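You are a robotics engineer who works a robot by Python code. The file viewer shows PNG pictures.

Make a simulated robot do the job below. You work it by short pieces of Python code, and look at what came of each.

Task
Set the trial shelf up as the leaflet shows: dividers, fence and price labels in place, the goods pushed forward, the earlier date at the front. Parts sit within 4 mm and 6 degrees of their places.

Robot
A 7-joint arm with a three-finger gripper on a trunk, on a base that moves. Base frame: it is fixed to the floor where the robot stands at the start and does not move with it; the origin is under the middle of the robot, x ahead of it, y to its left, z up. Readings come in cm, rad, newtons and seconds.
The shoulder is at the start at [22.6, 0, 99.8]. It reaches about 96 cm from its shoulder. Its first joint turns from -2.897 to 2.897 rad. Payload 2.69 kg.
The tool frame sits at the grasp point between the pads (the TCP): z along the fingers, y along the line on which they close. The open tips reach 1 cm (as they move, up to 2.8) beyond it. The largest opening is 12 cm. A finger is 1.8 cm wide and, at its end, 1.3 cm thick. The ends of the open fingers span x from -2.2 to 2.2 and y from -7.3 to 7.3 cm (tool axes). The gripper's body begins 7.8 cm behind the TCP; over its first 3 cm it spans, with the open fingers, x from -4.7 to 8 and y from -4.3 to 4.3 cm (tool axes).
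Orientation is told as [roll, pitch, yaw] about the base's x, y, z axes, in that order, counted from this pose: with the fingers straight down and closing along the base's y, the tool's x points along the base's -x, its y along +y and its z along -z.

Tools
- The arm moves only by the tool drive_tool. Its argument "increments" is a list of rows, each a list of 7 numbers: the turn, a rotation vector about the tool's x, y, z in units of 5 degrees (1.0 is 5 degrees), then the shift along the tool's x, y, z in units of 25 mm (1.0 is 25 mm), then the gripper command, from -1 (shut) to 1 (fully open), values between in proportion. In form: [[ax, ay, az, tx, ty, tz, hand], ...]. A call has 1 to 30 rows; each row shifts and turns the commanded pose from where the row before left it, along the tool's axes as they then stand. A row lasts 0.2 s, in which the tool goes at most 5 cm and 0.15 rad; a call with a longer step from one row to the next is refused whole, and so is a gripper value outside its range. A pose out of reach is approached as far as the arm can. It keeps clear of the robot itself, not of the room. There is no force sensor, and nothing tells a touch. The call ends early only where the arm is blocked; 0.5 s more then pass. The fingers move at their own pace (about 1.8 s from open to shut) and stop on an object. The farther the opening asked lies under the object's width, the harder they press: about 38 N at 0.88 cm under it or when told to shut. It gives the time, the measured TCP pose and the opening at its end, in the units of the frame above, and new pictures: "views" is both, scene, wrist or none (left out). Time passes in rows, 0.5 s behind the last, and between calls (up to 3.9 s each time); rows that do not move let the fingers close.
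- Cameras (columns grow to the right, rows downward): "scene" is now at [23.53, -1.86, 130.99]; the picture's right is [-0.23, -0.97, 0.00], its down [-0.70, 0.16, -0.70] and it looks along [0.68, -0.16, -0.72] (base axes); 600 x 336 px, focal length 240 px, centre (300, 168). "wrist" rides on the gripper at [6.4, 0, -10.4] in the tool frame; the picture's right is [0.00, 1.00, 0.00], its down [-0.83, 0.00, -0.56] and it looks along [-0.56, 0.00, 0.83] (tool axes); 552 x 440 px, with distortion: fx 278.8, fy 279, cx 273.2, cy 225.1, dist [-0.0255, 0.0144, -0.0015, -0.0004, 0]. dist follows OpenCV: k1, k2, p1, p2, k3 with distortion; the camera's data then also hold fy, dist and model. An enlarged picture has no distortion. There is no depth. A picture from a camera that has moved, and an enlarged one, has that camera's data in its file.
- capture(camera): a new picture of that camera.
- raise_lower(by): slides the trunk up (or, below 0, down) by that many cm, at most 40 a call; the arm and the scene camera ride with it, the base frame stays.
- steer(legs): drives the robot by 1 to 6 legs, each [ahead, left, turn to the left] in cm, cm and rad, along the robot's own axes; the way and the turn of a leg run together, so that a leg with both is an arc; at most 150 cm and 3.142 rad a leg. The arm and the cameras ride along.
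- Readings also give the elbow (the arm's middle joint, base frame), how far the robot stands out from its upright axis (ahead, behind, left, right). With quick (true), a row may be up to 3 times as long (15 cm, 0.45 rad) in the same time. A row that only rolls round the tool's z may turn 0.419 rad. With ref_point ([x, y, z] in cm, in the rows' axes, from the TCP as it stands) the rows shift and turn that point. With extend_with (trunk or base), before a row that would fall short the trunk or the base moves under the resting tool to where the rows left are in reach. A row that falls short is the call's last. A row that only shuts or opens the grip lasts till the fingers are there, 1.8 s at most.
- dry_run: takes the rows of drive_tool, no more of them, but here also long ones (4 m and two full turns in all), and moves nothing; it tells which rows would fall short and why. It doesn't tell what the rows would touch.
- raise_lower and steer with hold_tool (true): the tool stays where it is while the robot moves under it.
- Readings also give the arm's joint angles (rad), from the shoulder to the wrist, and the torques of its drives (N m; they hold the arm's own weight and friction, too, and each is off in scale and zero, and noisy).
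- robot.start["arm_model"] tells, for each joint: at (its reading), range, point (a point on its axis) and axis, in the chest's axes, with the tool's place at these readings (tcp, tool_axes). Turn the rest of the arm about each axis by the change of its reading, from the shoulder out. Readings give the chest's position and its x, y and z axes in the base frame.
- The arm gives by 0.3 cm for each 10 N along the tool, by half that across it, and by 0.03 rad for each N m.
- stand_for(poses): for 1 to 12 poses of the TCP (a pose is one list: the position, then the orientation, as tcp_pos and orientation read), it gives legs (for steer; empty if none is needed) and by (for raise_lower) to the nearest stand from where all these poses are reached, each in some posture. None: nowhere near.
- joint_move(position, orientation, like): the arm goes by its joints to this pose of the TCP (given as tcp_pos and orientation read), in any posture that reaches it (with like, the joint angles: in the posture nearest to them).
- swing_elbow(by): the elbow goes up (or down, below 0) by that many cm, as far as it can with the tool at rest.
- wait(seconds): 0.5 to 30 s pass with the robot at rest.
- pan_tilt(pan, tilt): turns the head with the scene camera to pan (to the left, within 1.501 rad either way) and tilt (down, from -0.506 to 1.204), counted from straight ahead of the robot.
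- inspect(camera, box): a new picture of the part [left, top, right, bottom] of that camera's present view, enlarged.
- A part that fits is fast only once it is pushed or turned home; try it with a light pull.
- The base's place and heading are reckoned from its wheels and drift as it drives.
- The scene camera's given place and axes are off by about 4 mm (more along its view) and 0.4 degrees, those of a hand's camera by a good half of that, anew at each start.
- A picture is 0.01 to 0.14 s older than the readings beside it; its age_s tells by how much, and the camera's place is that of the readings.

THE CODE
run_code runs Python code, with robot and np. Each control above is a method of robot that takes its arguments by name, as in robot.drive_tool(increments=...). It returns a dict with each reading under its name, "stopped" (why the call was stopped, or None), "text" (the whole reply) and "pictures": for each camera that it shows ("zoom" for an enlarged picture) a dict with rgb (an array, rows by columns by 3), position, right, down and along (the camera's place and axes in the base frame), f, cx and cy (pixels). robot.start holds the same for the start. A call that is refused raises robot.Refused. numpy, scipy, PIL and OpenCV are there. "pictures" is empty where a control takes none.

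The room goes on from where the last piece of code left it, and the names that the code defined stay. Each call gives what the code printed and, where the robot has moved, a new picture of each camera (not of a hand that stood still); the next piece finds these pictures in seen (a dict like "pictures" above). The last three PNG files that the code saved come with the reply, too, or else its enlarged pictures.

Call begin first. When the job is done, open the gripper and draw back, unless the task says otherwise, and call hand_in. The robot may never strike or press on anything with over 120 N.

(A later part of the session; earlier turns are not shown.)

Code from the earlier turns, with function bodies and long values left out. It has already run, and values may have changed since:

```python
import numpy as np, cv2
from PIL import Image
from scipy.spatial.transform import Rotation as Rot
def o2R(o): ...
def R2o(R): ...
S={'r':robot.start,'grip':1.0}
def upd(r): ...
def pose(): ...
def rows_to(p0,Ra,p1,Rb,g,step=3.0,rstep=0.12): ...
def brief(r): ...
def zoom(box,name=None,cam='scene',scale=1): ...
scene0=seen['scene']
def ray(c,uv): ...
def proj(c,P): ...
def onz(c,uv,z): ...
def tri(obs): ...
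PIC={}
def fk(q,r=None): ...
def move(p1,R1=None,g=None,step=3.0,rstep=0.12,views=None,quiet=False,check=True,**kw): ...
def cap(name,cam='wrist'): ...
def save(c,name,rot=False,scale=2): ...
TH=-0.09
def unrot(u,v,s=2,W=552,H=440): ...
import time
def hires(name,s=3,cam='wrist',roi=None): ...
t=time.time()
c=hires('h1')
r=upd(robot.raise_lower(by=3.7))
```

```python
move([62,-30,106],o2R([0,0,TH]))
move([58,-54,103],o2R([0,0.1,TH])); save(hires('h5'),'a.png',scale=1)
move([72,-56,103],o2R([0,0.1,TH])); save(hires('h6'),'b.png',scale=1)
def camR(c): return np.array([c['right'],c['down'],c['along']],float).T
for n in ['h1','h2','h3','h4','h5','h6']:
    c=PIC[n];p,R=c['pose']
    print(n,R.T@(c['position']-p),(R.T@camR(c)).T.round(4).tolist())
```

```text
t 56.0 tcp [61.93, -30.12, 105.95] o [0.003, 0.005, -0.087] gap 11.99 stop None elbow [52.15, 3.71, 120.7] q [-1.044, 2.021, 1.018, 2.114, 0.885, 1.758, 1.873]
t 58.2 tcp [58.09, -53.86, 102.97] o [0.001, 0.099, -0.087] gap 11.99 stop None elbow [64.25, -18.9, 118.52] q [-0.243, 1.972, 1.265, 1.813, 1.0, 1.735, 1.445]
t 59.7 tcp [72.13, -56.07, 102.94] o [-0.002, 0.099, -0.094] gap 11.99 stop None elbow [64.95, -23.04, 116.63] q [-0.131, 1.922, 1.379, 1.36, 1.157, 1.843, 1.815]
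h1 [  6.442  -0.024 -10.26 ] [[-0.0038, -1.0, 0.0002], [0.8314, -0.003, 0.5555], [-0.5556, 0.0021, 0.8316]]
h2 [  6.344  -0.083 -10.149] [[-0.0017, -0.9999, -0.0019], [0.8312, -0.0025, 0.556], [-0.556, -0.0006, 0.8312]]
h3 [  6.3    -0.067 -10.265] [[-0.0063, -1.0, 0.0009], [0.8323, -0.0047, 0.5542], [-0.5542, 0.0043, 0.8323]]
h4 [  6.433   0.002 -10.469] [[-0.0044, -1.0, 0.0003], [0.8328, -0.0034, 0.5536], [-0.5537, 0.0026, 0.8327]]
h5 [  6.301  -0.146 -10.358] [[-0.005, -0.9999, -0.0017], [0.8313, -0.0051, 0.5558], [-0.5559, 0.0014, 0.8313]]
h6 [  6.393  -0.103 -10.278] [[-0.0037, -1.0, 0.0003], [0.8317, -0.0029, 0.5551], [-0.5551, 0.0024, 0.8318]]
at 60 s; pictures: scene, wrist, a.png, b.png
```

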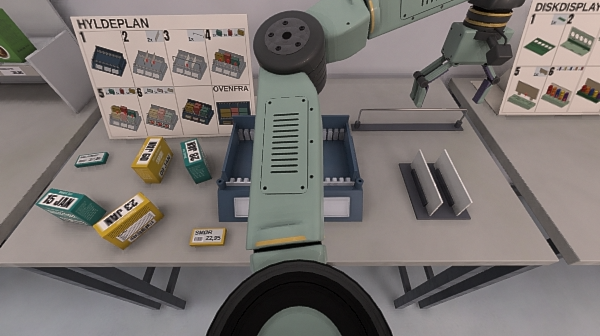

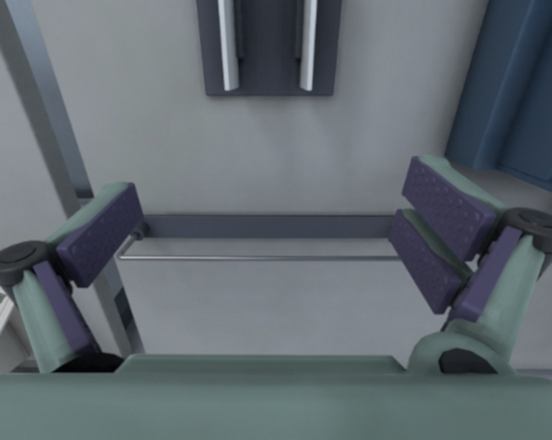

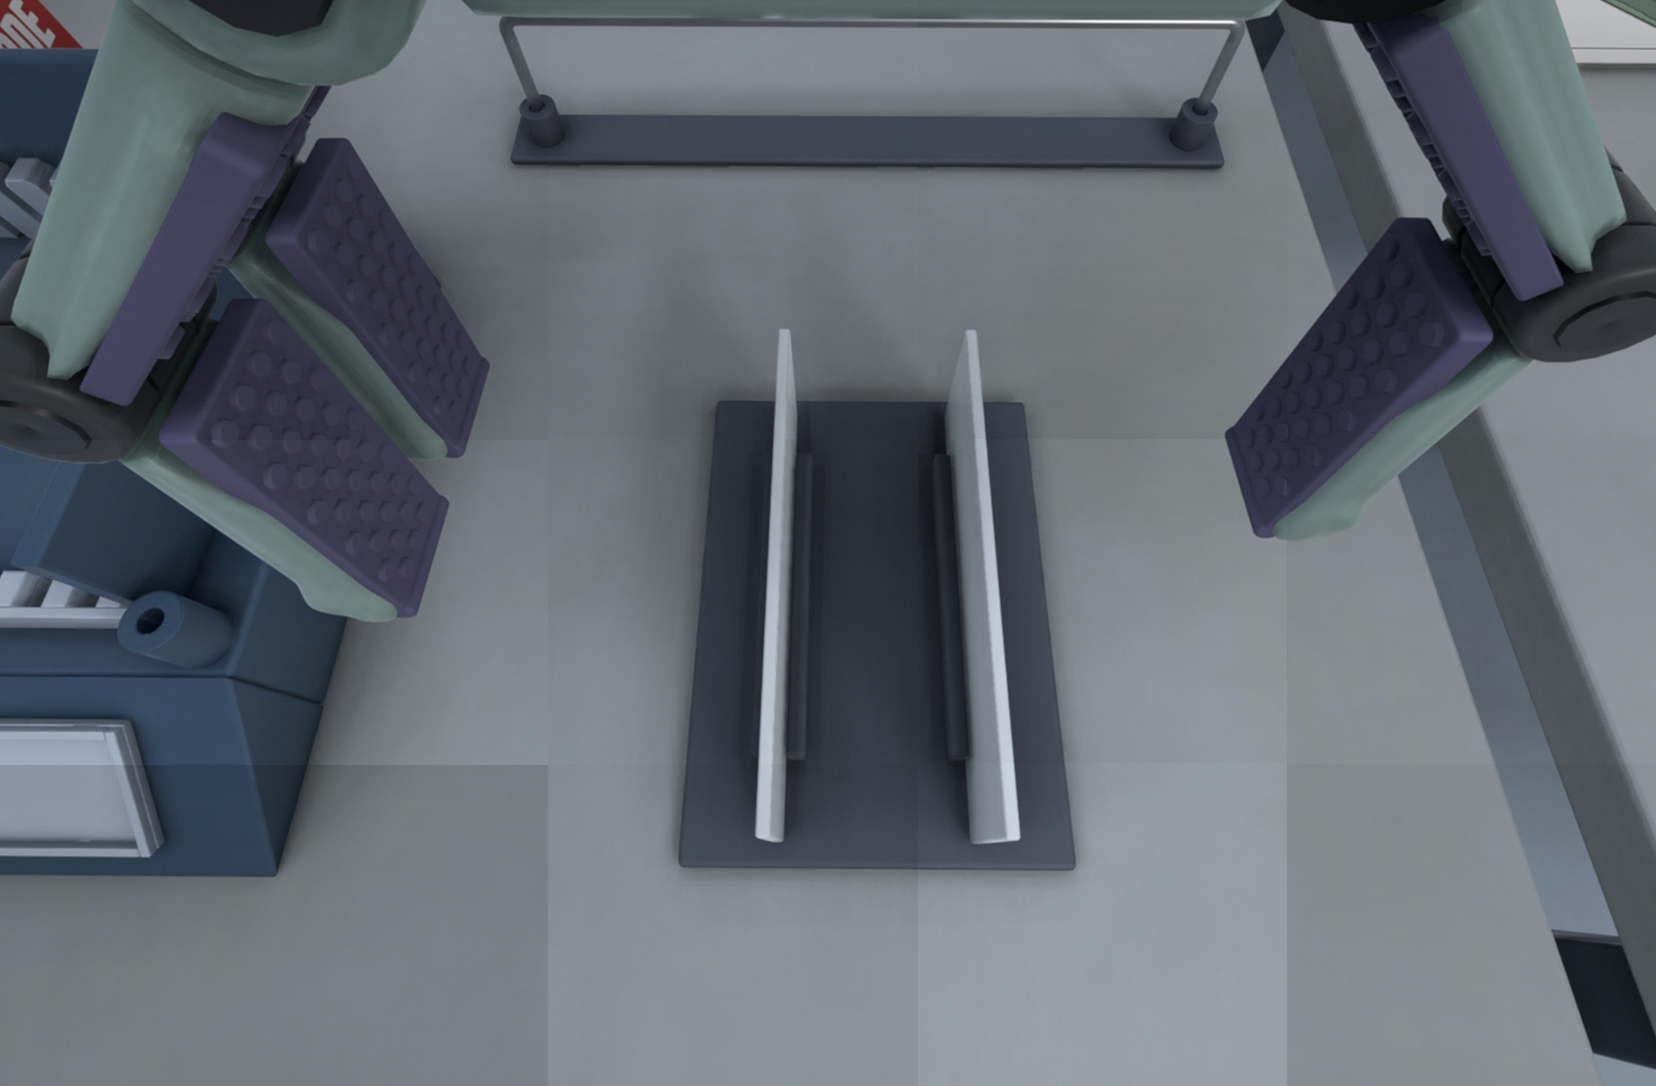

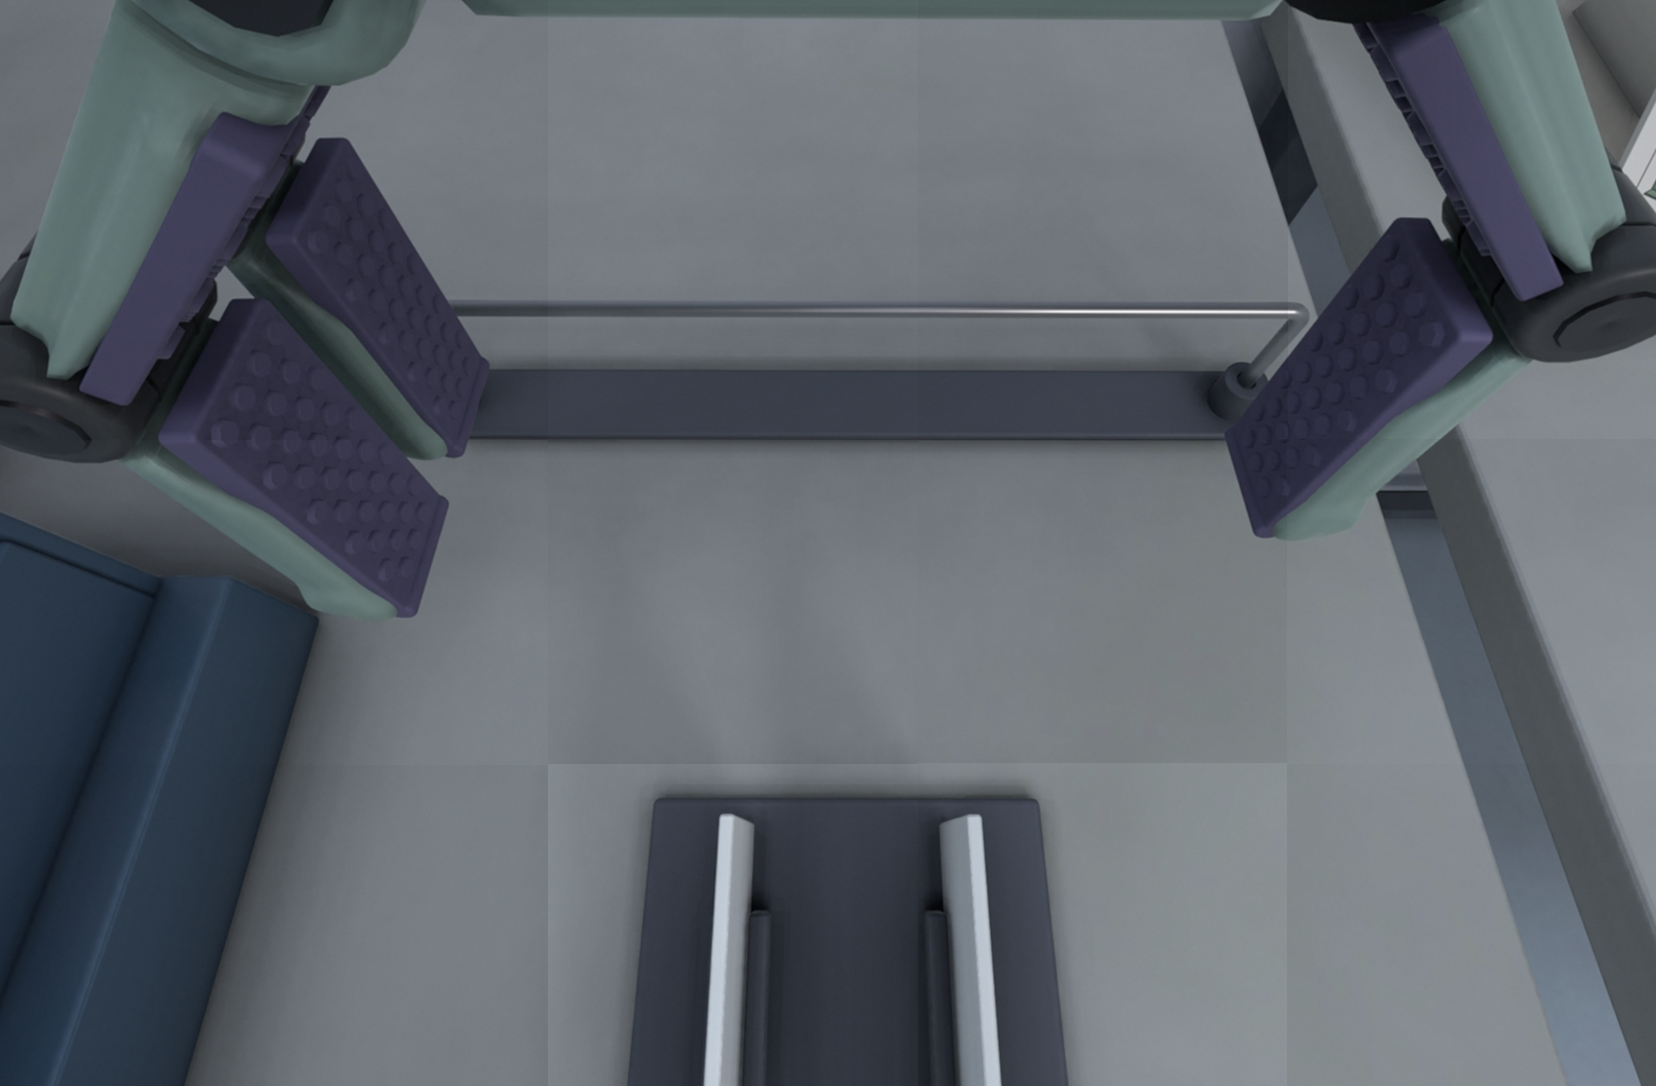

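```python
from scipy.optimize import least_squares
OBS={
'A':{'h1':(288,858),'h3':(262,1070),'h4':(875,969)},
'B':{'h1':(1227,857),'h2':(727,838),'h3':(1268,1064),'h4':(1476,473),'h5':(276,877)},
'SL':{'h1':(241,632),'h3':(184,889),'h4':(788,732)},
'SR':{'h1':(1250,629),'h2':(806,591),'h3':(1319,887),'h5':(150,620)},
'1TL':{'h1':(363,729),'h3':(332,971),'h4':(907,764)},
'1BL':{'h1':(384,841),'h3':(364,1066),'h4':(965,872)},
'1BR':{'h1':(619,841),'h3':(618,1064),'h4':(1139,730)},
'1TR':{'h1':(613,729),'h3':(608,969),'h4':(1099,632)},
'2TL':{'h1':(652,729),'h3':(651,968),'h4':(1120,602)},
'2BL':{'h1':(660,841),'h3':(662,1063),'h4':(1167,707)},
'2BR':{'h1':(896,840),'h2':(482,613),'h3':(916,1062),'h4':(1310,591)},
'2TR':{'h1':(897,728),'h2':(522,509),'h3':(920,966)},
'3TL':{'h1':(916,728),'h2':(532,522),'h3':(941,966)},
'3BL':{'h1':(914,840),'h2':(492,623),'h3':(936,1062),'h4':(1321,581)},
'3BR':{'h1':(1149,839),'h2':(659,756),'h3':(1188,1060),'h4':(1443,483),'h5':(150,857)},
'3TR':{'h1':(1163,727),'h2':(711,650),'h3':(1211,964),'h5':(116,727)},
'BWR':{'h1':(1171,131),'h2':(1062,145),'h3':(1252,282)},
'BWL':{'h1':(340,133),'h4':(552,263)},
'slopeR':{'h1':(1255,679),'h2':(816,661),'h5':(230,678)},
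'slopeL':{'h1':(247,683),'h3':(201,921),'h4':(783,797)},
'rackBL':{'h2':(1281,640),'h3':(1499,554),'h5':(717,402),'h6':(656,799)},
'rackBR':{'h5':(1024,403),'h6':(1038,799)},
'd1back':{'h2':(1475,645),'h5':(785,329),'h6':(726,814),'h1':(1628,364)},
'd2back':{'h5':(971,331),'h6':(974,815)},
'fsL':{'h2':(1205,260),'h3':(1226,216),'h5':(537,104),'h1':(1174,152)},
'fsR':{'h5':(1201,108),'h6':(1246,378)},
'fplateFL':{'h2':(1146,294),'h5':(511,161)},
'baseBR':{'h2':(1070,306),'h6':(229,579)},
}
MOUNT=np.zeros(6)
def corr(c,m=None):
    m=MOUNT if m is None else m
    Rc=camR(c); 
    U,_,Vt=np.linalg.svd(Rc);Rc=U@Vt
    F=np.diag([-1,-1,1.]) if c.get('cam')=='wrist' else np.eye(3)   # mount error in raw camera axes
    Rr=Rc@F
    p=np.array(c['position'])+Rr@m[:3]; Rn=Rr@Rot.from_rotvec(m[3:6]).as_matrix()@F
    d=dict(c);d.update(position=p,right=Rn[:,0],down=Rn[:,1],along=Rn[:,2]);return d
def ba(OBS,per=None):
    names=list(OBS);cams=sorted({k for o in OBS.values() for k in o})
    X0=np.concatenate([tri([(PIC[k],uv) for k,uv in OBS[n].items()])[0] for n in names])
    nc=6*len(cams) if per else 0
    def cs(x):
        return {k:corr(PIC[k],x[:6]+(x[6+6*i:12+6*i] if per else 0)) for i,k in enumerate(cams)}
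    def res(x):
        C=cs(x);X=x[6+nc:].reshape(-1,3);r=[]
        for n,P in zip(names,X):
            for k,uv in OBS[n].items(): r+=list(proj(C[k],P)[0]-uv)
        r+=list(x[:3]/0.25)+list(x[3:6]/0.004)
        if per: r+=list((x[6:6+nc].reshape(-1,6)/np.array([per[0]]*3+[per[1]]*3)).ravel())
        return np.array(r)
    s=least_squares(res,np.r_[np.zeros(6+nc),X0],loss='soft_l1',x_scale='jac')
    r=res(s.x); n=len(r)-6-nc
    cov=np.linalg.inv(s.jac.T@s.jac)
    print('rms',np.sqrt(np.mean(r[:n]**2)),'max',np.abs(r[:n]).max(),'mount',s.x[:3],s.x[3:6]*1000,'sd',np.sqrt(np.diag(cov))[:3],np.sqrt(np.diag(cov))[3:6]*1000)
    return s.x[:6],dict(zip(names,s.x[6+nc:].reshape(-1,3))),cs(s.x)
m,PT,CS=ba(OBS)
m2,PT2,CS2=ba(OBS,per=(0.05,0.002))
for n in PT: print(n,PT[n],PT2[n])
```

```text
rms 1.3583323965837761 max 6.353690191622945 mount [ 0.147  0.499 -0.486] [ 0.654  1.649 -6.924] sd [0.049 0.083 0.087] [2.091 1.379 0.839]
rms 1.0781785084781907 max 7.390352708589262 mount [ 0.099  0.268 -0.184] [-0.102  1.269 -4.692] sd [0.111 0.189 0.273] [2.902 2.118 2.247]
A [56.453 -4.908 85.576] [56.476 -4.894 85.056]
B [ 53.786 -36.559  85.511] [ 53.764 -36.596  85.091]
SL [62.29  -6.323 92.705] [62.318 -6.321 92.226]
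SR [ 59.775 -36.085  92.689] [ 59.755 -36.149  92.28 ]
1TL [59.706 -8.965 89.99 ] [59.723 -8.991 89.485]
1BL [56.629 -8.717 86.964] [56.645 -8.726 86.451]
1BR [ 55.989 -16.348  86.935] [ 55.996 -16.38   86.455]
1TR [ 59.002 -16.651  89.668] [ 59.002 -16.697  89.177]
2TL [ 58.966 -17.916  89.887] [ 58.974 -17.983  89.482]
2BL [ 55.887 -17.692  86.957] [ 55.892 -17.722  86.483]
2BR [ 55.237 -25.366  86.859] [ 55.238 -25.401  86.437]
2TR [ 58.314 -25.574  89.722] [ 58.315 -25.623  89.37 ]
3TL [ 58.228 -26.174  89.591] [ 58.224 -26.22   89.26 ]
3BL [ 55.188 -25.969  86.9  ] [ 55.187 -25.996  86.503]
3BR [ 54.556 -33.598  86.909] [ 54.538 -33.638  86.494]
3TR [ 57.641 -33.854  89.861] [ 57.621 -33.908  89.455]
BWR [ 75.457 -36.443  97.246] [ 75.427 -36.519  96.911]
BWL [77.597 -8.647 97.27 ] [77.666 -8.666 96.88 ]
slopeR [ 58.722 -36.939  90.346] [ 58.71  -37.001  89.946]
slopeL [61.328 -5.373 90.482] [61.352 -5.365 89.953]
rackBL [ 69.006 -50.117  85.653] [ 68.952 -50.182  85.276]
rackBR [ 67.979 -62.012  85.953] [ 67.909 -62.065  85.452]
d1back [ 68.089 -53.007  91.856] [ 68.021 -53.061  91.53 ]
d2back [ 67.56  -59.008  91.998] [ 67.491 -59.051  91.524]
fsL [ 83.876 -42.321  87.591] [ 83.865 -42.446  87.192]
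fsR [ 81.056 -71.89   88.06 ] [ 81.103 -72.115  87.413]
fplateFL [ 82.49  -40.646  85.657] [ 82.519 -40.749  85.215]
baseBR [ 75.637 -38.381  90.256] [ 75.601 -38.466  89.963]
at 60 s; pictures: none, as the robot has not moved
```

```python
def intool(c,m):
    d=corr(c,m);p,R=c['pose']
    return R.T@(d['position']-p),R.T@camR(d)
def toolcam(m,names=('h1','h2','h3','h4','h5','h6'),like='h1'):
    L=[intool(PIC[n],m) for n in names]
    p=np.mean([l[0] for l in L],0);R=Rot.from_matrix([l[1] for l in L]).mean().as_matrix()
    c=PIC[like];return dict(position=p,right=R[:,0],down=R[:,1],along=R[:,2],f=c['f'],cx=c['cx'],cy=c['cy'])
tips=np.array([[-.9,-6,1],[.9,-6,1],[2.2,6,1],[.4,6,1],[-.4,6,1],[-2.2,6,1]])
for mm in (np.zeros(6),m,m2):
    tc=toolcam(mm);print(tc['position'],tc['right'],tc['along']);print(proj(tc,tips).round(0).tolist())
def grip(g,n=1):
    S['grip']=g
    r=upd(robot.drive_tool(increments=[[0,0,0,0,0,0,g]]*n)); brief(r); return r
ims=[]
for g in (0.0,-0.6,-1.0):
    grip(g); c=hires('g%.1f'%g); ims.append(c)
save(ims[0],'a.png',scale=1);save(ims[1],'b.png',scale=1);save(ims[2],'c.png',scale=1)
```

```text
[  6.369  -0.07  -10.296] [-0.004 -1.    -0.   ] [-0.555  0.002  0.832]
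[[1206.0, 424.0], [1235.0, 526.0], [402.0, 607.0], [437.0, 493.0], [450.0, 448.0], [478.0, 357.0]]
[  6.225   0.078 -10.978] [-0.011 -1.    -0.003] [-0.555  0.004  0.832]
[[1203.0, 455.0], [1230.0, 556.0], [430.0, 630.0], [462.0, 518.0], [474.0, 474.0], [500.0, 384.0]]
[  6.248   0.03  -10.598] [-0.009 -1.    -0.002] [-0.555  0.003  0.832]
[[1208.0, 442.0], [1236.0, 544.0], [416.0, 621.0], [450.0, 507.0], [463.0, 463.0], [490.0, 372.0]]
t 60.8 tcp [72.08, -56.06, 102.93] o [0.0, 0.099, -0.092] gap 5.97 stop None elbow [64.95, -23.04, 116.63] q [-0.131, 1.922, 1.379, 1.363, 1.155, 1.843, 1.813]
t 61.8 tcp [72.08, -56.06, 102.93] o [0.0, 0.099, -0.092] gap 2.42 stop None elbow [64.95, -23.04, 116.63] q [-0.131, 1.922, 1.379, 1.363, 1.155, 1.843, 1.813]
t 62.6 tcp [71.98, -56.08, 102.98] o [0.0, 0.099, -0.092] gap 0.03 stop None elbow [64.95, -23.04, 116.63] q [-0.131, 1.922, 1.379, 1.363, 1.155, 1.843, 1.813]
at 63 s; pictures: scene, wrist, a.png, b.png, c.png
```

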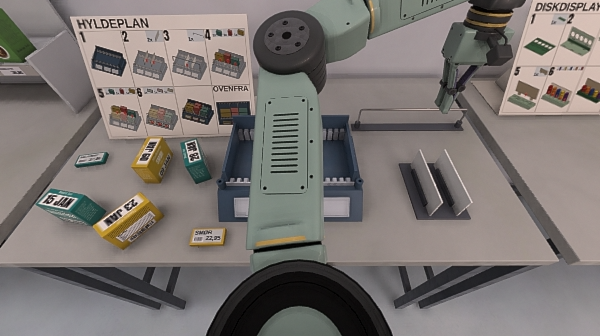

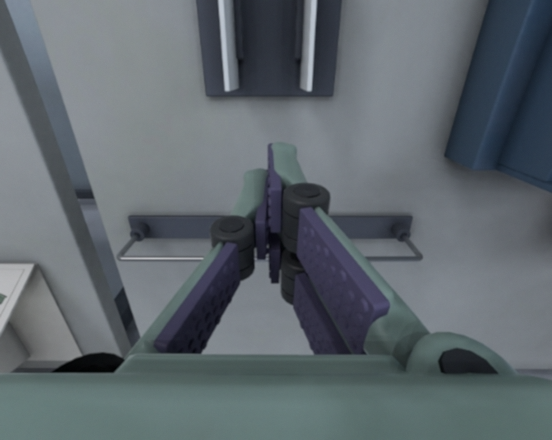

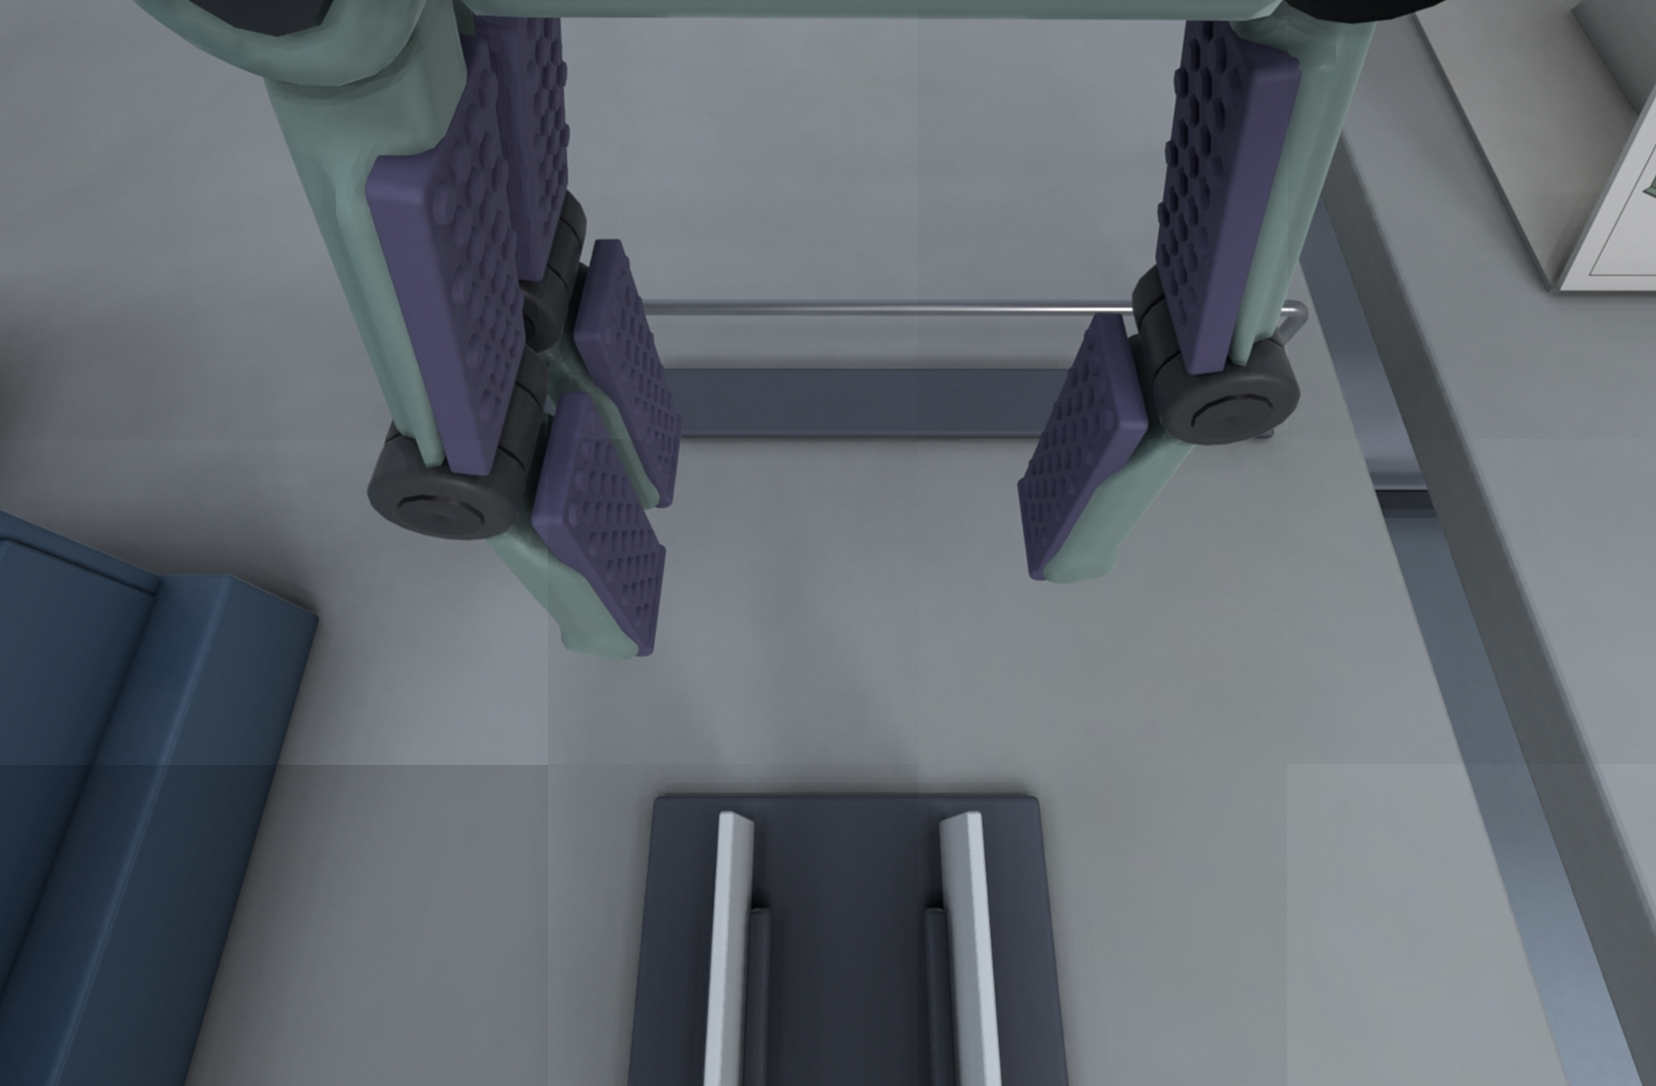

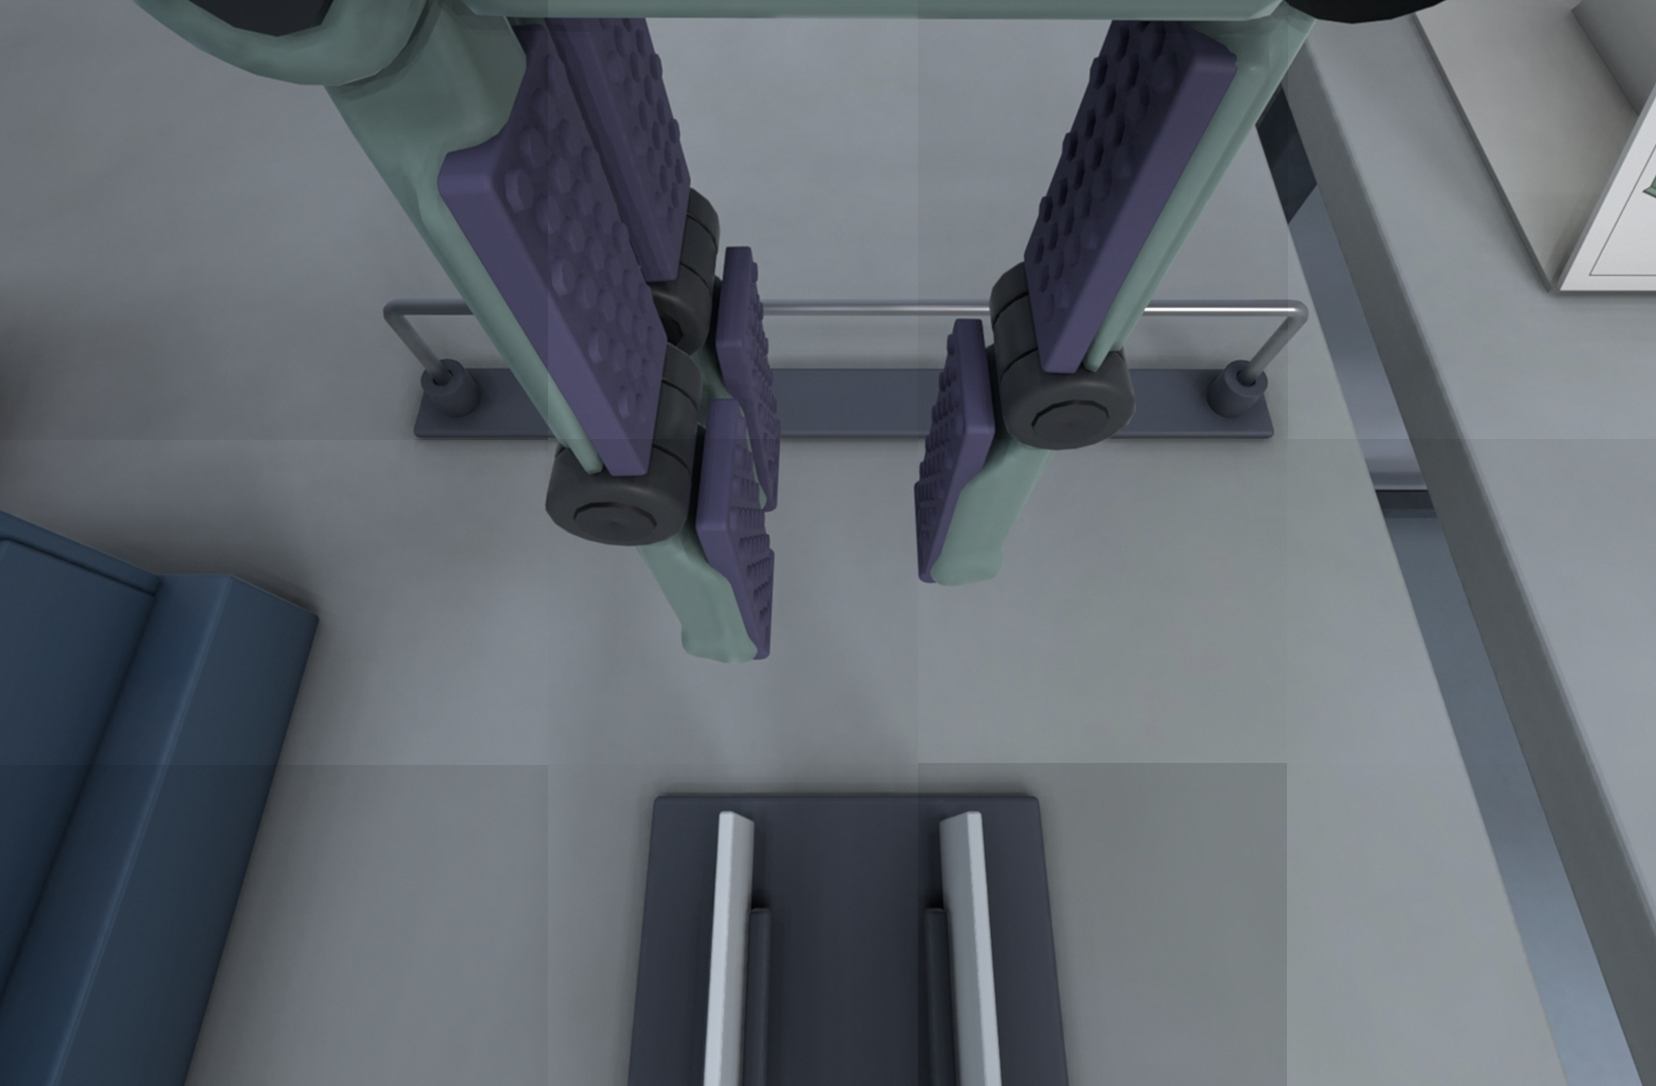

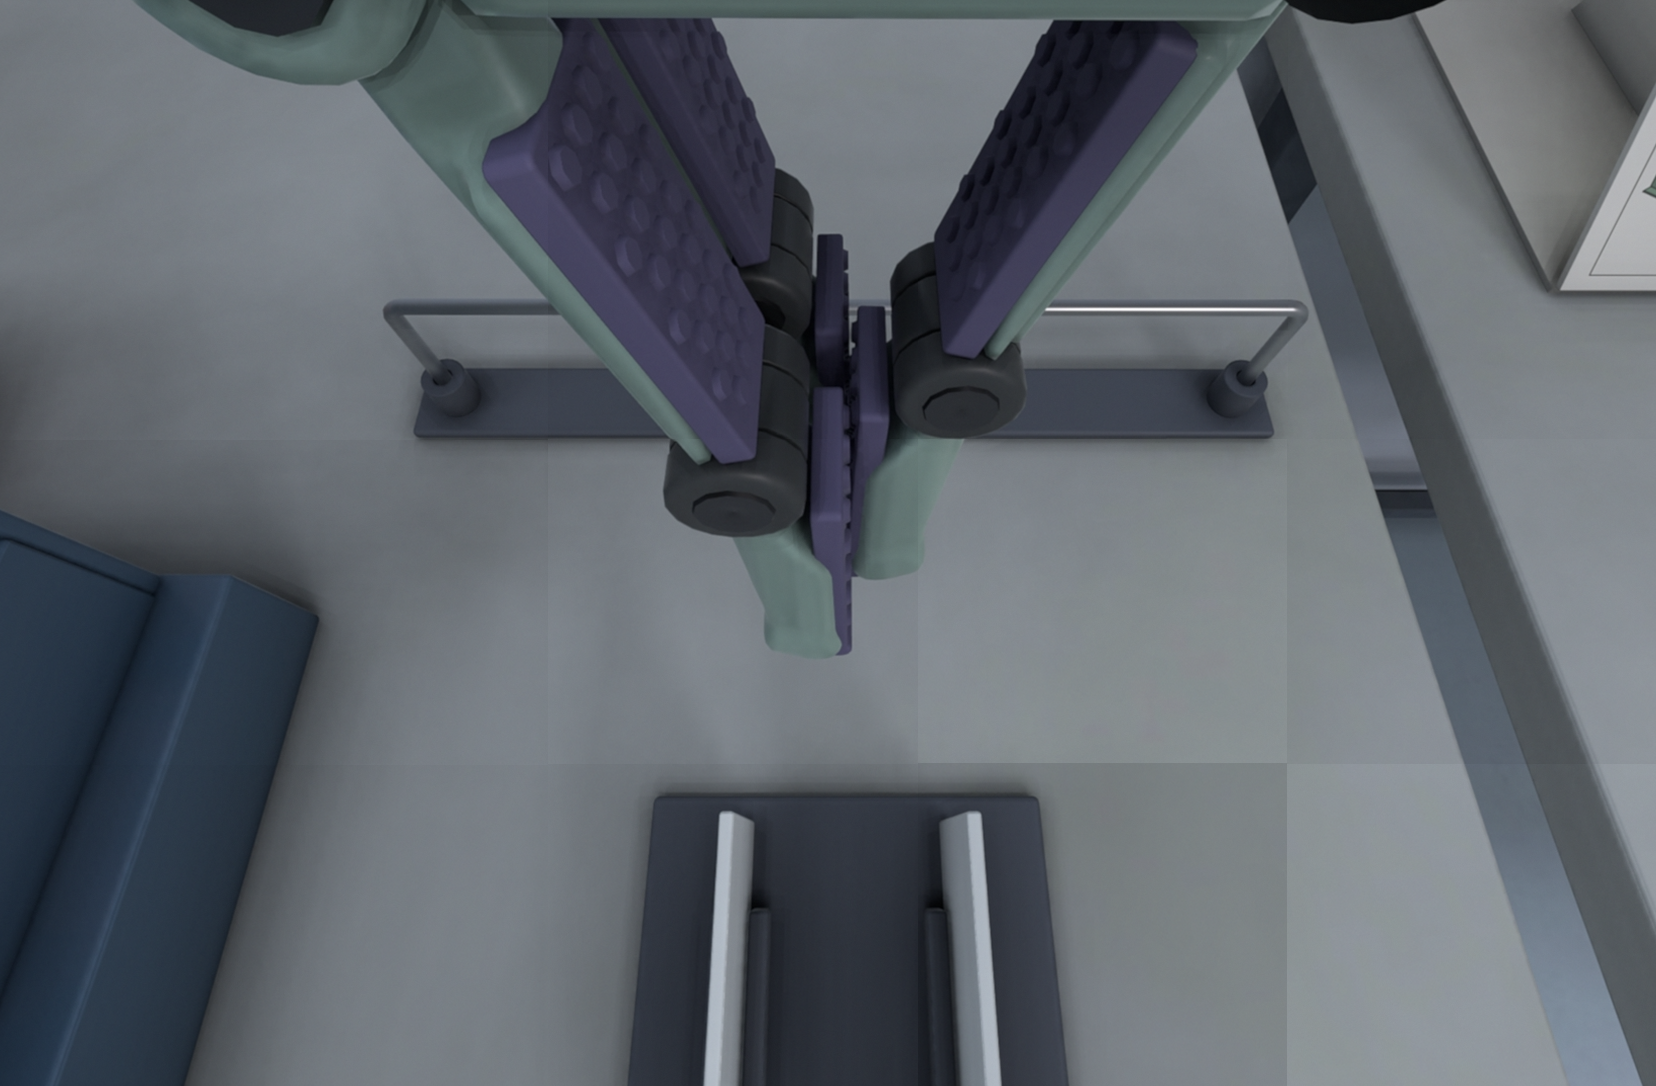

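```python
TIPOBS={11.99:[(1226,433),(1256,537),(417,614),(449,500),(464,455),(490,363)],
5.97:[(1018,483),(1031,579),(653,654),(665,548),(672,505),(682,418)],
2.42:[(915,484),(920,581),(769,657),(773,552),(776,509),(780,424)]}
OBS['1TR'].pop('h4'); OBS['3TL'].pop('h2'); OBS['2TR'].pop('h2')
OBS['fsL']['g-1.0']=(443,375)
def ba2(OBS,per=(0.04,0.0015)):
    names=list(OBS);cams=sorted({k for o in OBS.values() for k in o})
    X0=np.concatenate([tri([(PIC[k],uv) for k,uv in OBS[n].items()])[0] for n in names])
    nc=6*len(cams)
    def cs(x): return {k:corr(PIC[k],x[:6]+x[6+6*i:12+6*i]) for i,k in enumerate(cams)}
    def res(x):
        C=cs(x);X=x[6+nc:-3].reshape(-1,3);r=[]
        for n,P in zip(names,X):
            for k,uv in OBS[n].items(): r+=list(proj(C[k],P)[0]-uv)
        r+=list(x[:3]/0.25)+list(x[3:6]/0.004)
        r+=list((x[6:6+nc].reshape(-1,6)/np.array([per[0]]*3+[per[1]]*3)).ravel())
        tc=toolcam(x[:6])
        for (g,o),z in zip(TIPOBS.items(),x[-3:]):
            T=np.array([[-.9,-g/2,z],[.9,-g/2,z],[2.2,g/2,z],[.4,g/2,z],[-.4,g/2,z],[-2.2,g/2,z]])
            r+=list(((proj(tc,T)-np.array(o))/4).ravel())
        r+=[(x[-3]-1.0)/0.05,(x[-1]-2.8)/0.1]
        return np.array(r)
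    s=least_squares(res,np.r_[np.zeros(6+nc),X0,1,2.6,2.8],loss='soft_l1',x_scale='jac')
    r=res(s.x); n=len(r)-6-nc-38
    print('rms',np.sqrt(np.mean(r[:n]**2)),'max',np.abs(r[:n]).max(),'mount',s.x[:3],s.x[3:6]*1000,'tipz',s.x[-3:]); print((r[-38:-2]*4).round(0))
    print(s.x[6:6+nc].reshape(-1,6)*[1,1,1,1000,1000,1000])
    return s.x[:6],dict(zip(names,s.x[6+nc:-3].reshape(-1,3))),cs(s.x)
MOUNT,PT,CS=ba2(OBS)
TC=toolcam(MOUNT);print(TC)
d=PT['SL']-PT['SR']; print('yaw sockets',np.arctan2(-d[0],d[1]),np.linalg.norm(d))
d=PT['A']-PT['B']; print('yaw AB',np.arctan2(-d[0],d[1]),np.linalg.norm(d))
d=PT['1BL']-PT['3BR']; print('yaw holders',np.arctan2(-d[0],d[1]),np.linalg.norm(d))
d=PT['fsL']-PT['fsR']; print('yaw fence',np.arctan2(-d[0],d[1]),np.linalg.norm(d))
SH={'yaw':-0.0853,'o':np.r_[((PT['SL']+PT['SR'])/2)[:2],0]}
def Rz(a): return Rot.from_rotvec([0,0,a]).as_matrix()
def toS(P): return (np.array(P)-SH['o'])@Rz(SH['yaw'])
def frS(P): return np.array(P,float)@Rz(SH['yaw']).T+SH['o']
for n in PT: print(n,PT[n],toS(PT[n]))
```

```text
rms 1.0944107422085128 max 7.707913047250258 mount [0.239 0.137 0.111] [ 0.727  0.87  -4.141] tipz [0.99  2.633 2.783]
[-2.  0. -1.  0. -1.  2.  1.  0. -1. -0.  0. -1. -2. -1. -2. -0.  0.  1.  2. -1.  1. -1.  2. -1. -1.  1. -1.  0. -1.  2.  1. -0.  0.  0.  1. -2.]
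[[-0.002  0.005  0.001 -0.234 -0.083  0.112]
 [ 0.016  0.045 -0.003 -0.837 -0.517 -0.54 ]
 [-0.002  0.013 -0.082 -0.086 -0.016 -0.489]
 [-0.045  0.031  0.114 -0.916 -0.311 -0.012]
 [-0.012 -0.041 -0.024  0.593  0.974 -0.546]
 [ 0.008 -0.025  0.063  1.39  -0.044  0.677]
 [ 0.006 -0.015 -0.02   0.37  -0.219  0.306]]
{'position': array([  6.194,   0.17 , -10.28 ]), 'right': array([-0.008, -1.   , -0.002]), 'down': array([ 0.832, -0.008,  0.554]), 'along': array([-0.554,  0.003,  0.832]), 'f': 836.4000000000001, 'cx': 834.4000000000001, 'cy': 408.70000000000005}
yaw sockets -0.08682583139706895 29.893740368264208
yaw AB -0.08659559508992574 31.777675763090556
yaw holders -0.08567118522978522 24.971028605244964
yaw fence -0.09278826399934588 29.77754574140397
A [56.515 -4.791 84.8  ] [-5.914 15.879 84.8  ]
B [ 53.767 -36.45   84.782] [ -5.955 -15.899  84.782]
SL [62.351 -6.226 91.961] [ 0.023 14.947 91.961]
SR [ 59.758 -36.007  91.968] [ -0.023 -14.947  91.968]
1TL [59.753 -8.891 89.23 ] [-2.338 12.07  89.23 ]
1BL [56.681 -8.614 86.189] [-5.423 12.084 86.189]
1BR [ 56.024 -16.252  86.183] [-5.427  4.418 86.183]
1TR [ 59.063 -16.637  89.163] [-2.366  4.293 89.163]
2TL [ 58.996 -17.858  89.217] [-2.328  3.071 89.217]
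2BL [ 55.919 -17.591  86.208] [-5.418  3.075 86.208]
2BR [ 55.253 -25.263  86.135] [-5.427 -4.626 86.135]
2TR [ 58.322 -25.474  89.115] [-2.351 -4.575 89.115]
3TL [ 58.269 -26.068  89.122] [-2.353 -5.171 89.122]
3BL [ 55.202 -25.858  86.201] [-5.427 -5.223 86.201]
3BR [ 54.544 -33.494  86.187] [ -5.433 -12.887  86.187]
3TR [ 57.628 -33.766  89.149] [ -2.336 -12.895  89.149]
BWR [ 75.425 -36.391  96.587] [ 15.619 -13.995  96.587]
BWL [77.649 -8.587 96.584] [15.467 13.898 96.584]
slopeR [ 58.718 -36.858  89.635] [ -0.987 -15.883  89.635]
slopeL [61.382 -5.275 89.699] [-1.024 15.812 89.699]
rackBL [ 68.943 -50.048  84.957] [ 10.325 -28.155  84.957]
rackBR [ 67.9   -61.929  85.138] [ 10.297 -40.081  85.138]
d1back [ 68.021 -52.927  91.199] [  9.651 -31.101  91.199]
d2back [ 67.49  -58.916  91.207] [  9.632 -37.114  91.207]
fsL [ 83.835 -42.319  86.88 ] [ 24.504 -19.184  86.88 ]
fsR [ 81.076 -71.967  87.103] [ 24.281 -48.96   87.103]
fplateFL [ 82.488 -40.629  84.913] [ 23.018 -17.615  84.913]
baseBR [ 75.604 -38.336  89.63 ] [ 15.964 -15.918  89.63 ]
at 63 s; pictures: none, as the robot has not moved
```

```python
SH['yaw']=-0.0865
from PIL import ImageDraw
def cam(n): return CS[n] if n in CS else corr(PIC[n])
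def ortho(c,xr,yr,z,name=None,ppc=40,grid=1.0,marks=()):
    xs=np.arange(xr[1],xr[0],-1/ppc);ys=np.arange(yr[1],yr[0],-1/ppc)
    X,Y=np.meshgrid(xs,ys,indexing='ij')
    P=frS(np.stack([X.ravel(),Y.ravel(),np.full(X.size,z)],1))
    uv=proj(c,P).astype(np.float32)
    im=cv2.remap(c['rgb'],uv[:,0].reshape(X.shape),uv[:,1].reshape(X.shape),cv2.INTER_CUBIC)
    im=Image.fromarray(im);d=ImageDraw.Draw(im)
    for x in np.arange(np.ceil(xr[0]/grid)*grid,xr[1],grid):
        v=(xr[1]-x)*ppc;d.line([0,v,14,v],fill='yellow');d.text((16,v-5),'%g'%x,fill='yellow')
        for y in np.arange(np.ceil(yr[0]/grid)*grid,yr[1],grid):
            u=(yr[1]-y)*ppc;d.point([(u,v),(u+1,v),(u-1,v),(u,v+1),(u,v-1)],fill='yellow')
    for y in np.arange(np.ceil(yr[0]/grid)*grid,yr[1],grid):
        u=(yr[1]-y)*ppc;d.line([u,0,u,10],fill='yellow');d.text((u-6,12),'%g'%y,fill='yellow')
    for a,b in marks: d.line([(yr[1]-a[1])*ppc,(xr[1]-a[0])*ppc,(yr[1]-b[1])*ppc,(xr[1]-b[0])*ppc],fill='red')
    if name: im.save(name)
    return im
def T(**o):
    P,e=tri([(cam(k),uv) for k,uv in o.items()]); return toS(P).round(2),e
print('lip end',T(h1=(1201,620),h3=(1262,858)))
print('front tooth back top',T(h1=(1152,586),h3=(1209,813)))
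print('back tooth front top',T(h1=(1104,224),h3=(1161,368),h4=(1129,91)))
print('back tooth back top',T(h1=(1104,211),h3=(1161,349)))
print('back tooth foot',T(h1=(1101,280),h3=(1149,410)))
print('side wall front top outer',T(h1=(1252,580),h3=(1334,868),h2=(791,511)))
print('side wall back top',T(h1=(1155,174),h3=(1224,322)))
print('div1 front top',T(h5=(764,835),w2=(149.5,19.5)),'div2',T(h5=(1012,836),w2=(79,19)))
print('div1 back bottom',T(h2=(1357,700),h6=(748,823),h3=(1585,569)))
mk=[((-1,y),(17,y)) for y in (3,-4.5)]
ortho(cam('h3'),(-2,17),(-16,16),91.0,'a.png',marks=mk)
ortho(cam('h3'),(-2,17),(-16,16),93.0,'b.png',marks=mk)
```

```text
lip end (array([  0.55, -13.99,  91.01]), [[0.6, -0.1], [-0.6, 0.0]])
front tooth back top (array([  1.67, -12.75,  90.85]), [[1.2, -0.2], [-1.3, 0.1]])
back tooth front top (array([ 14.74, -12.65,  92.79]), [[0.0, 1.1], [-0.5, -0.6], [0.1, -0.6]])
back tooth back top (array([ 15.37, -12.73,  92.85]), [[0.1, -0.0], [-0.2, 0.0]])
back tooth foot (array([ 14.48, -13.32,  89.79]), [[-0.3, 0.1], [0.4, -0.1]])
side wall front top outer (array([  0.72, -14.  ,  94.64]), [[0.1, 0.1], [-0.4, 0.6], [0.6, -0.3]])
side wall back top (array([ 15.33, -13.95,  94.79]), [[-0.7, 0.3], [0.8, -0.2]])
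div1 front top (array([ -4.88, -31.07,  90.75]), [[-0.5, 2.9], [0.1, 0.9]]) div2 (array([ -4.86, -37.17,  90.64]), [[-0.3, 3.4], [0.2, 1.1]])
div1 back bottom (array([  9.69, -31.03,  85.16]), [[3.8, 1.1], [-1.8, -0.6], [-2.0, 1.0]])
at 63 s; pictures: a.png, b.png
```

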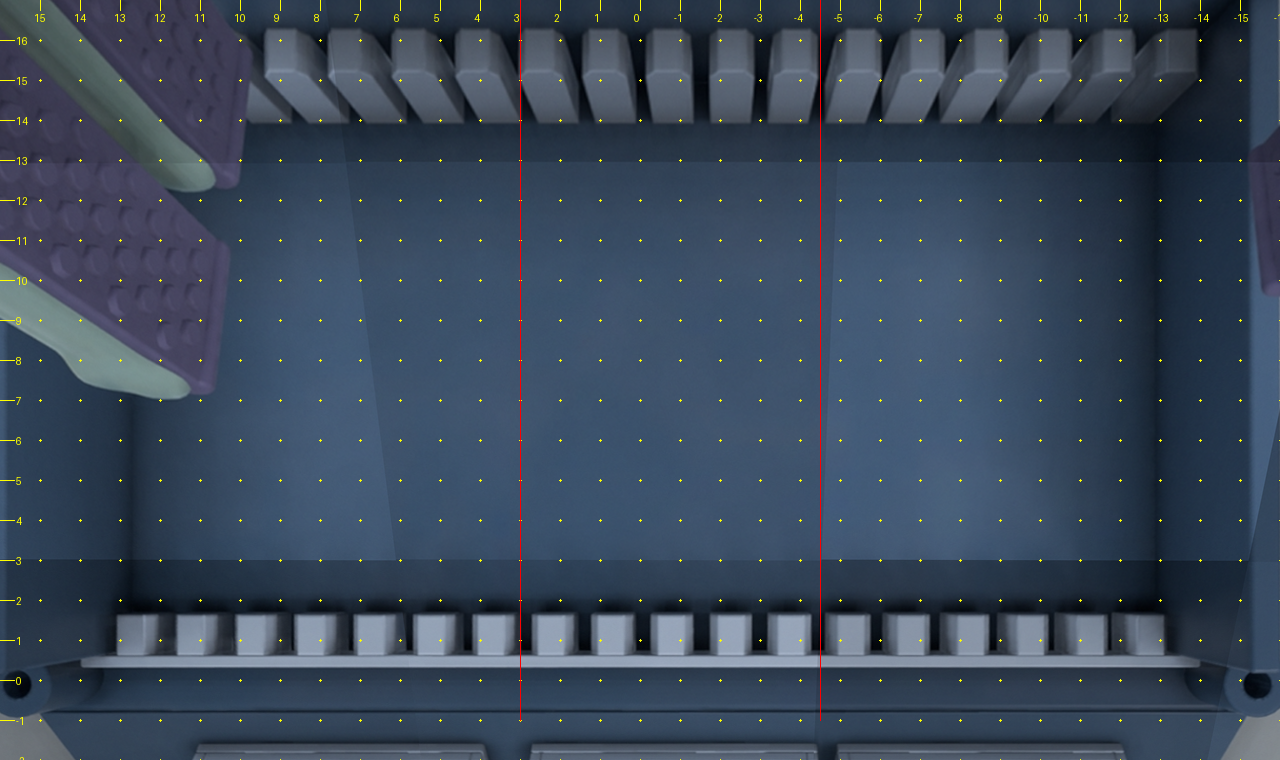

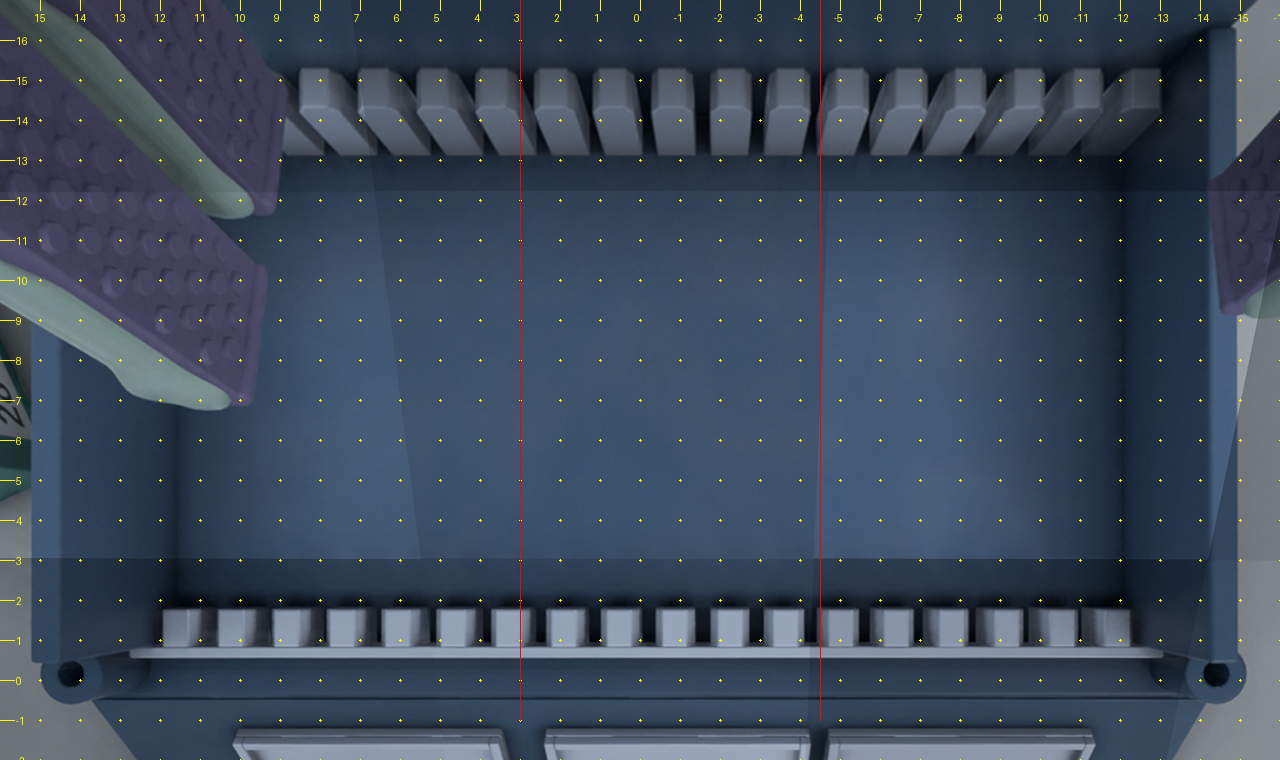

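```python
def RS(yaw=0,pitch=0,roll=0): return Rz(SH['yaw'])@o2R([roll,pitch,yaw])
def gap2g(w): return float(np.clip(w/6-1,-1,1))
def campose():
    c=robot.capture(camera='wrist')['pictures']['wrist']
    c=dict(c);c['right']=-np.array(c['right']);c['down']=-np.array(c['down']);c['cam']='wrist'
    d=corr(c);R=camR(d)@camR(TC).T
    return d['position']-R@TC['position'],R
def best():
    p,R=pose();p2,R2=campose()
    return (p+p2)/2,Rot.from_matrix([R,R2]).mean().as_matrix()
def showS(p=None,R=None,tag=''):
    if p is None: p,R=best()
    print(tag,'S',toS(p).round(2),'rpy(mrad)',(R2o(Rz(SH['yaw']).T@R)*1000).round(0),'gap',S['r']['finger_gap'])
def nudge(dp=(0,0,0),dr=(0,0,0),step=1.0,g=None,quiet=True,rstep=0.06):
    # shift and turn in the shelf's axes, relative to the present command
    p,R=pose();Q=Rz(SH['yaw'])
    return move(p+Q@np.array(dp,float),Rot.from_rotvec(Q@np.array(dr,float)).as_matrix()@R,g=g,step=step,rstep=rstep,quiet=quiet,check=False)
def goS(P,R=None,g=None,step=3.0,fine=0,tol=0.06,rtol=0.003,rstep=0.12):
    R=RS() if R is None else R
    r=move(frS(P),R,g=g,step=step,rstep=rstep,quiet=True)
    for i in range(fine):
        if r['stopped']: break
        p,Rm=best();e=np.array(P)-toS(p);er=Rz(SH['yaw']).T@Rot.from_matrix(R@Rm.T).as_rotvec()
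        if np.abs(e).max()<tol and np.abs(er).max()<rtol: break
        r=nudge(e,er)
    showS(); print('   q',np.round(r['joint angles'],2),'elbow',toS(r['elbow']).round(0),'stop',r['stopped']); return r
def overlay(c,segs,name,scale=1,crop=None,col='red'):
    im=Image.fromarray(c['rgb']); x0=y0=0
    if crop: im=im.crop(crop); x0,y0=crop[:2]
    im=im.resize((int(im.width*scale),int(im.height*scale)),Image.LANCZOS);d=ImageDraw.Draw(im)
    for s in segs:
        uv=(proj(c,np.array(s))-[x0,y0]+0.5)*scale-0.5; d.line([tuple(u) for u in uv],fill=col)
    im.save(name)
def boxS(x,y,z):
    P=lambda i,j,k:frS([x[i],y[j],z[k]])
    return [[P(0,0,k),P(1,0,k),P(1,1,k),P(0,1,k),P(0,0,k)] for k in (0,1)]+[[P(i,j,0),P(i,j,1)] for i in (0,1) for j in (0,1)]
goS([2.39,-31.1,97],g=gap2g(2.6),fine=3)
hires('d1a'); overlay(cam('d1a'),boxS((-4.87,9.65),(-31.25,-30.95),(85.15,91.15))+boxS((-4.87,9.65),(-37.27,-36.97),(85.15,91.15)),'a.png')
```

```text
S [  2.39 -31.23  97.01] rpy(mrad) [-2.  0.  7.] gap 2.6
   q [-0.3   1.9   1.34  1.94  1.18  1.66  1.44] elbow [  4.   5. 116.] stop None
at 65 s; pictures: scene, wrist, a.png
```

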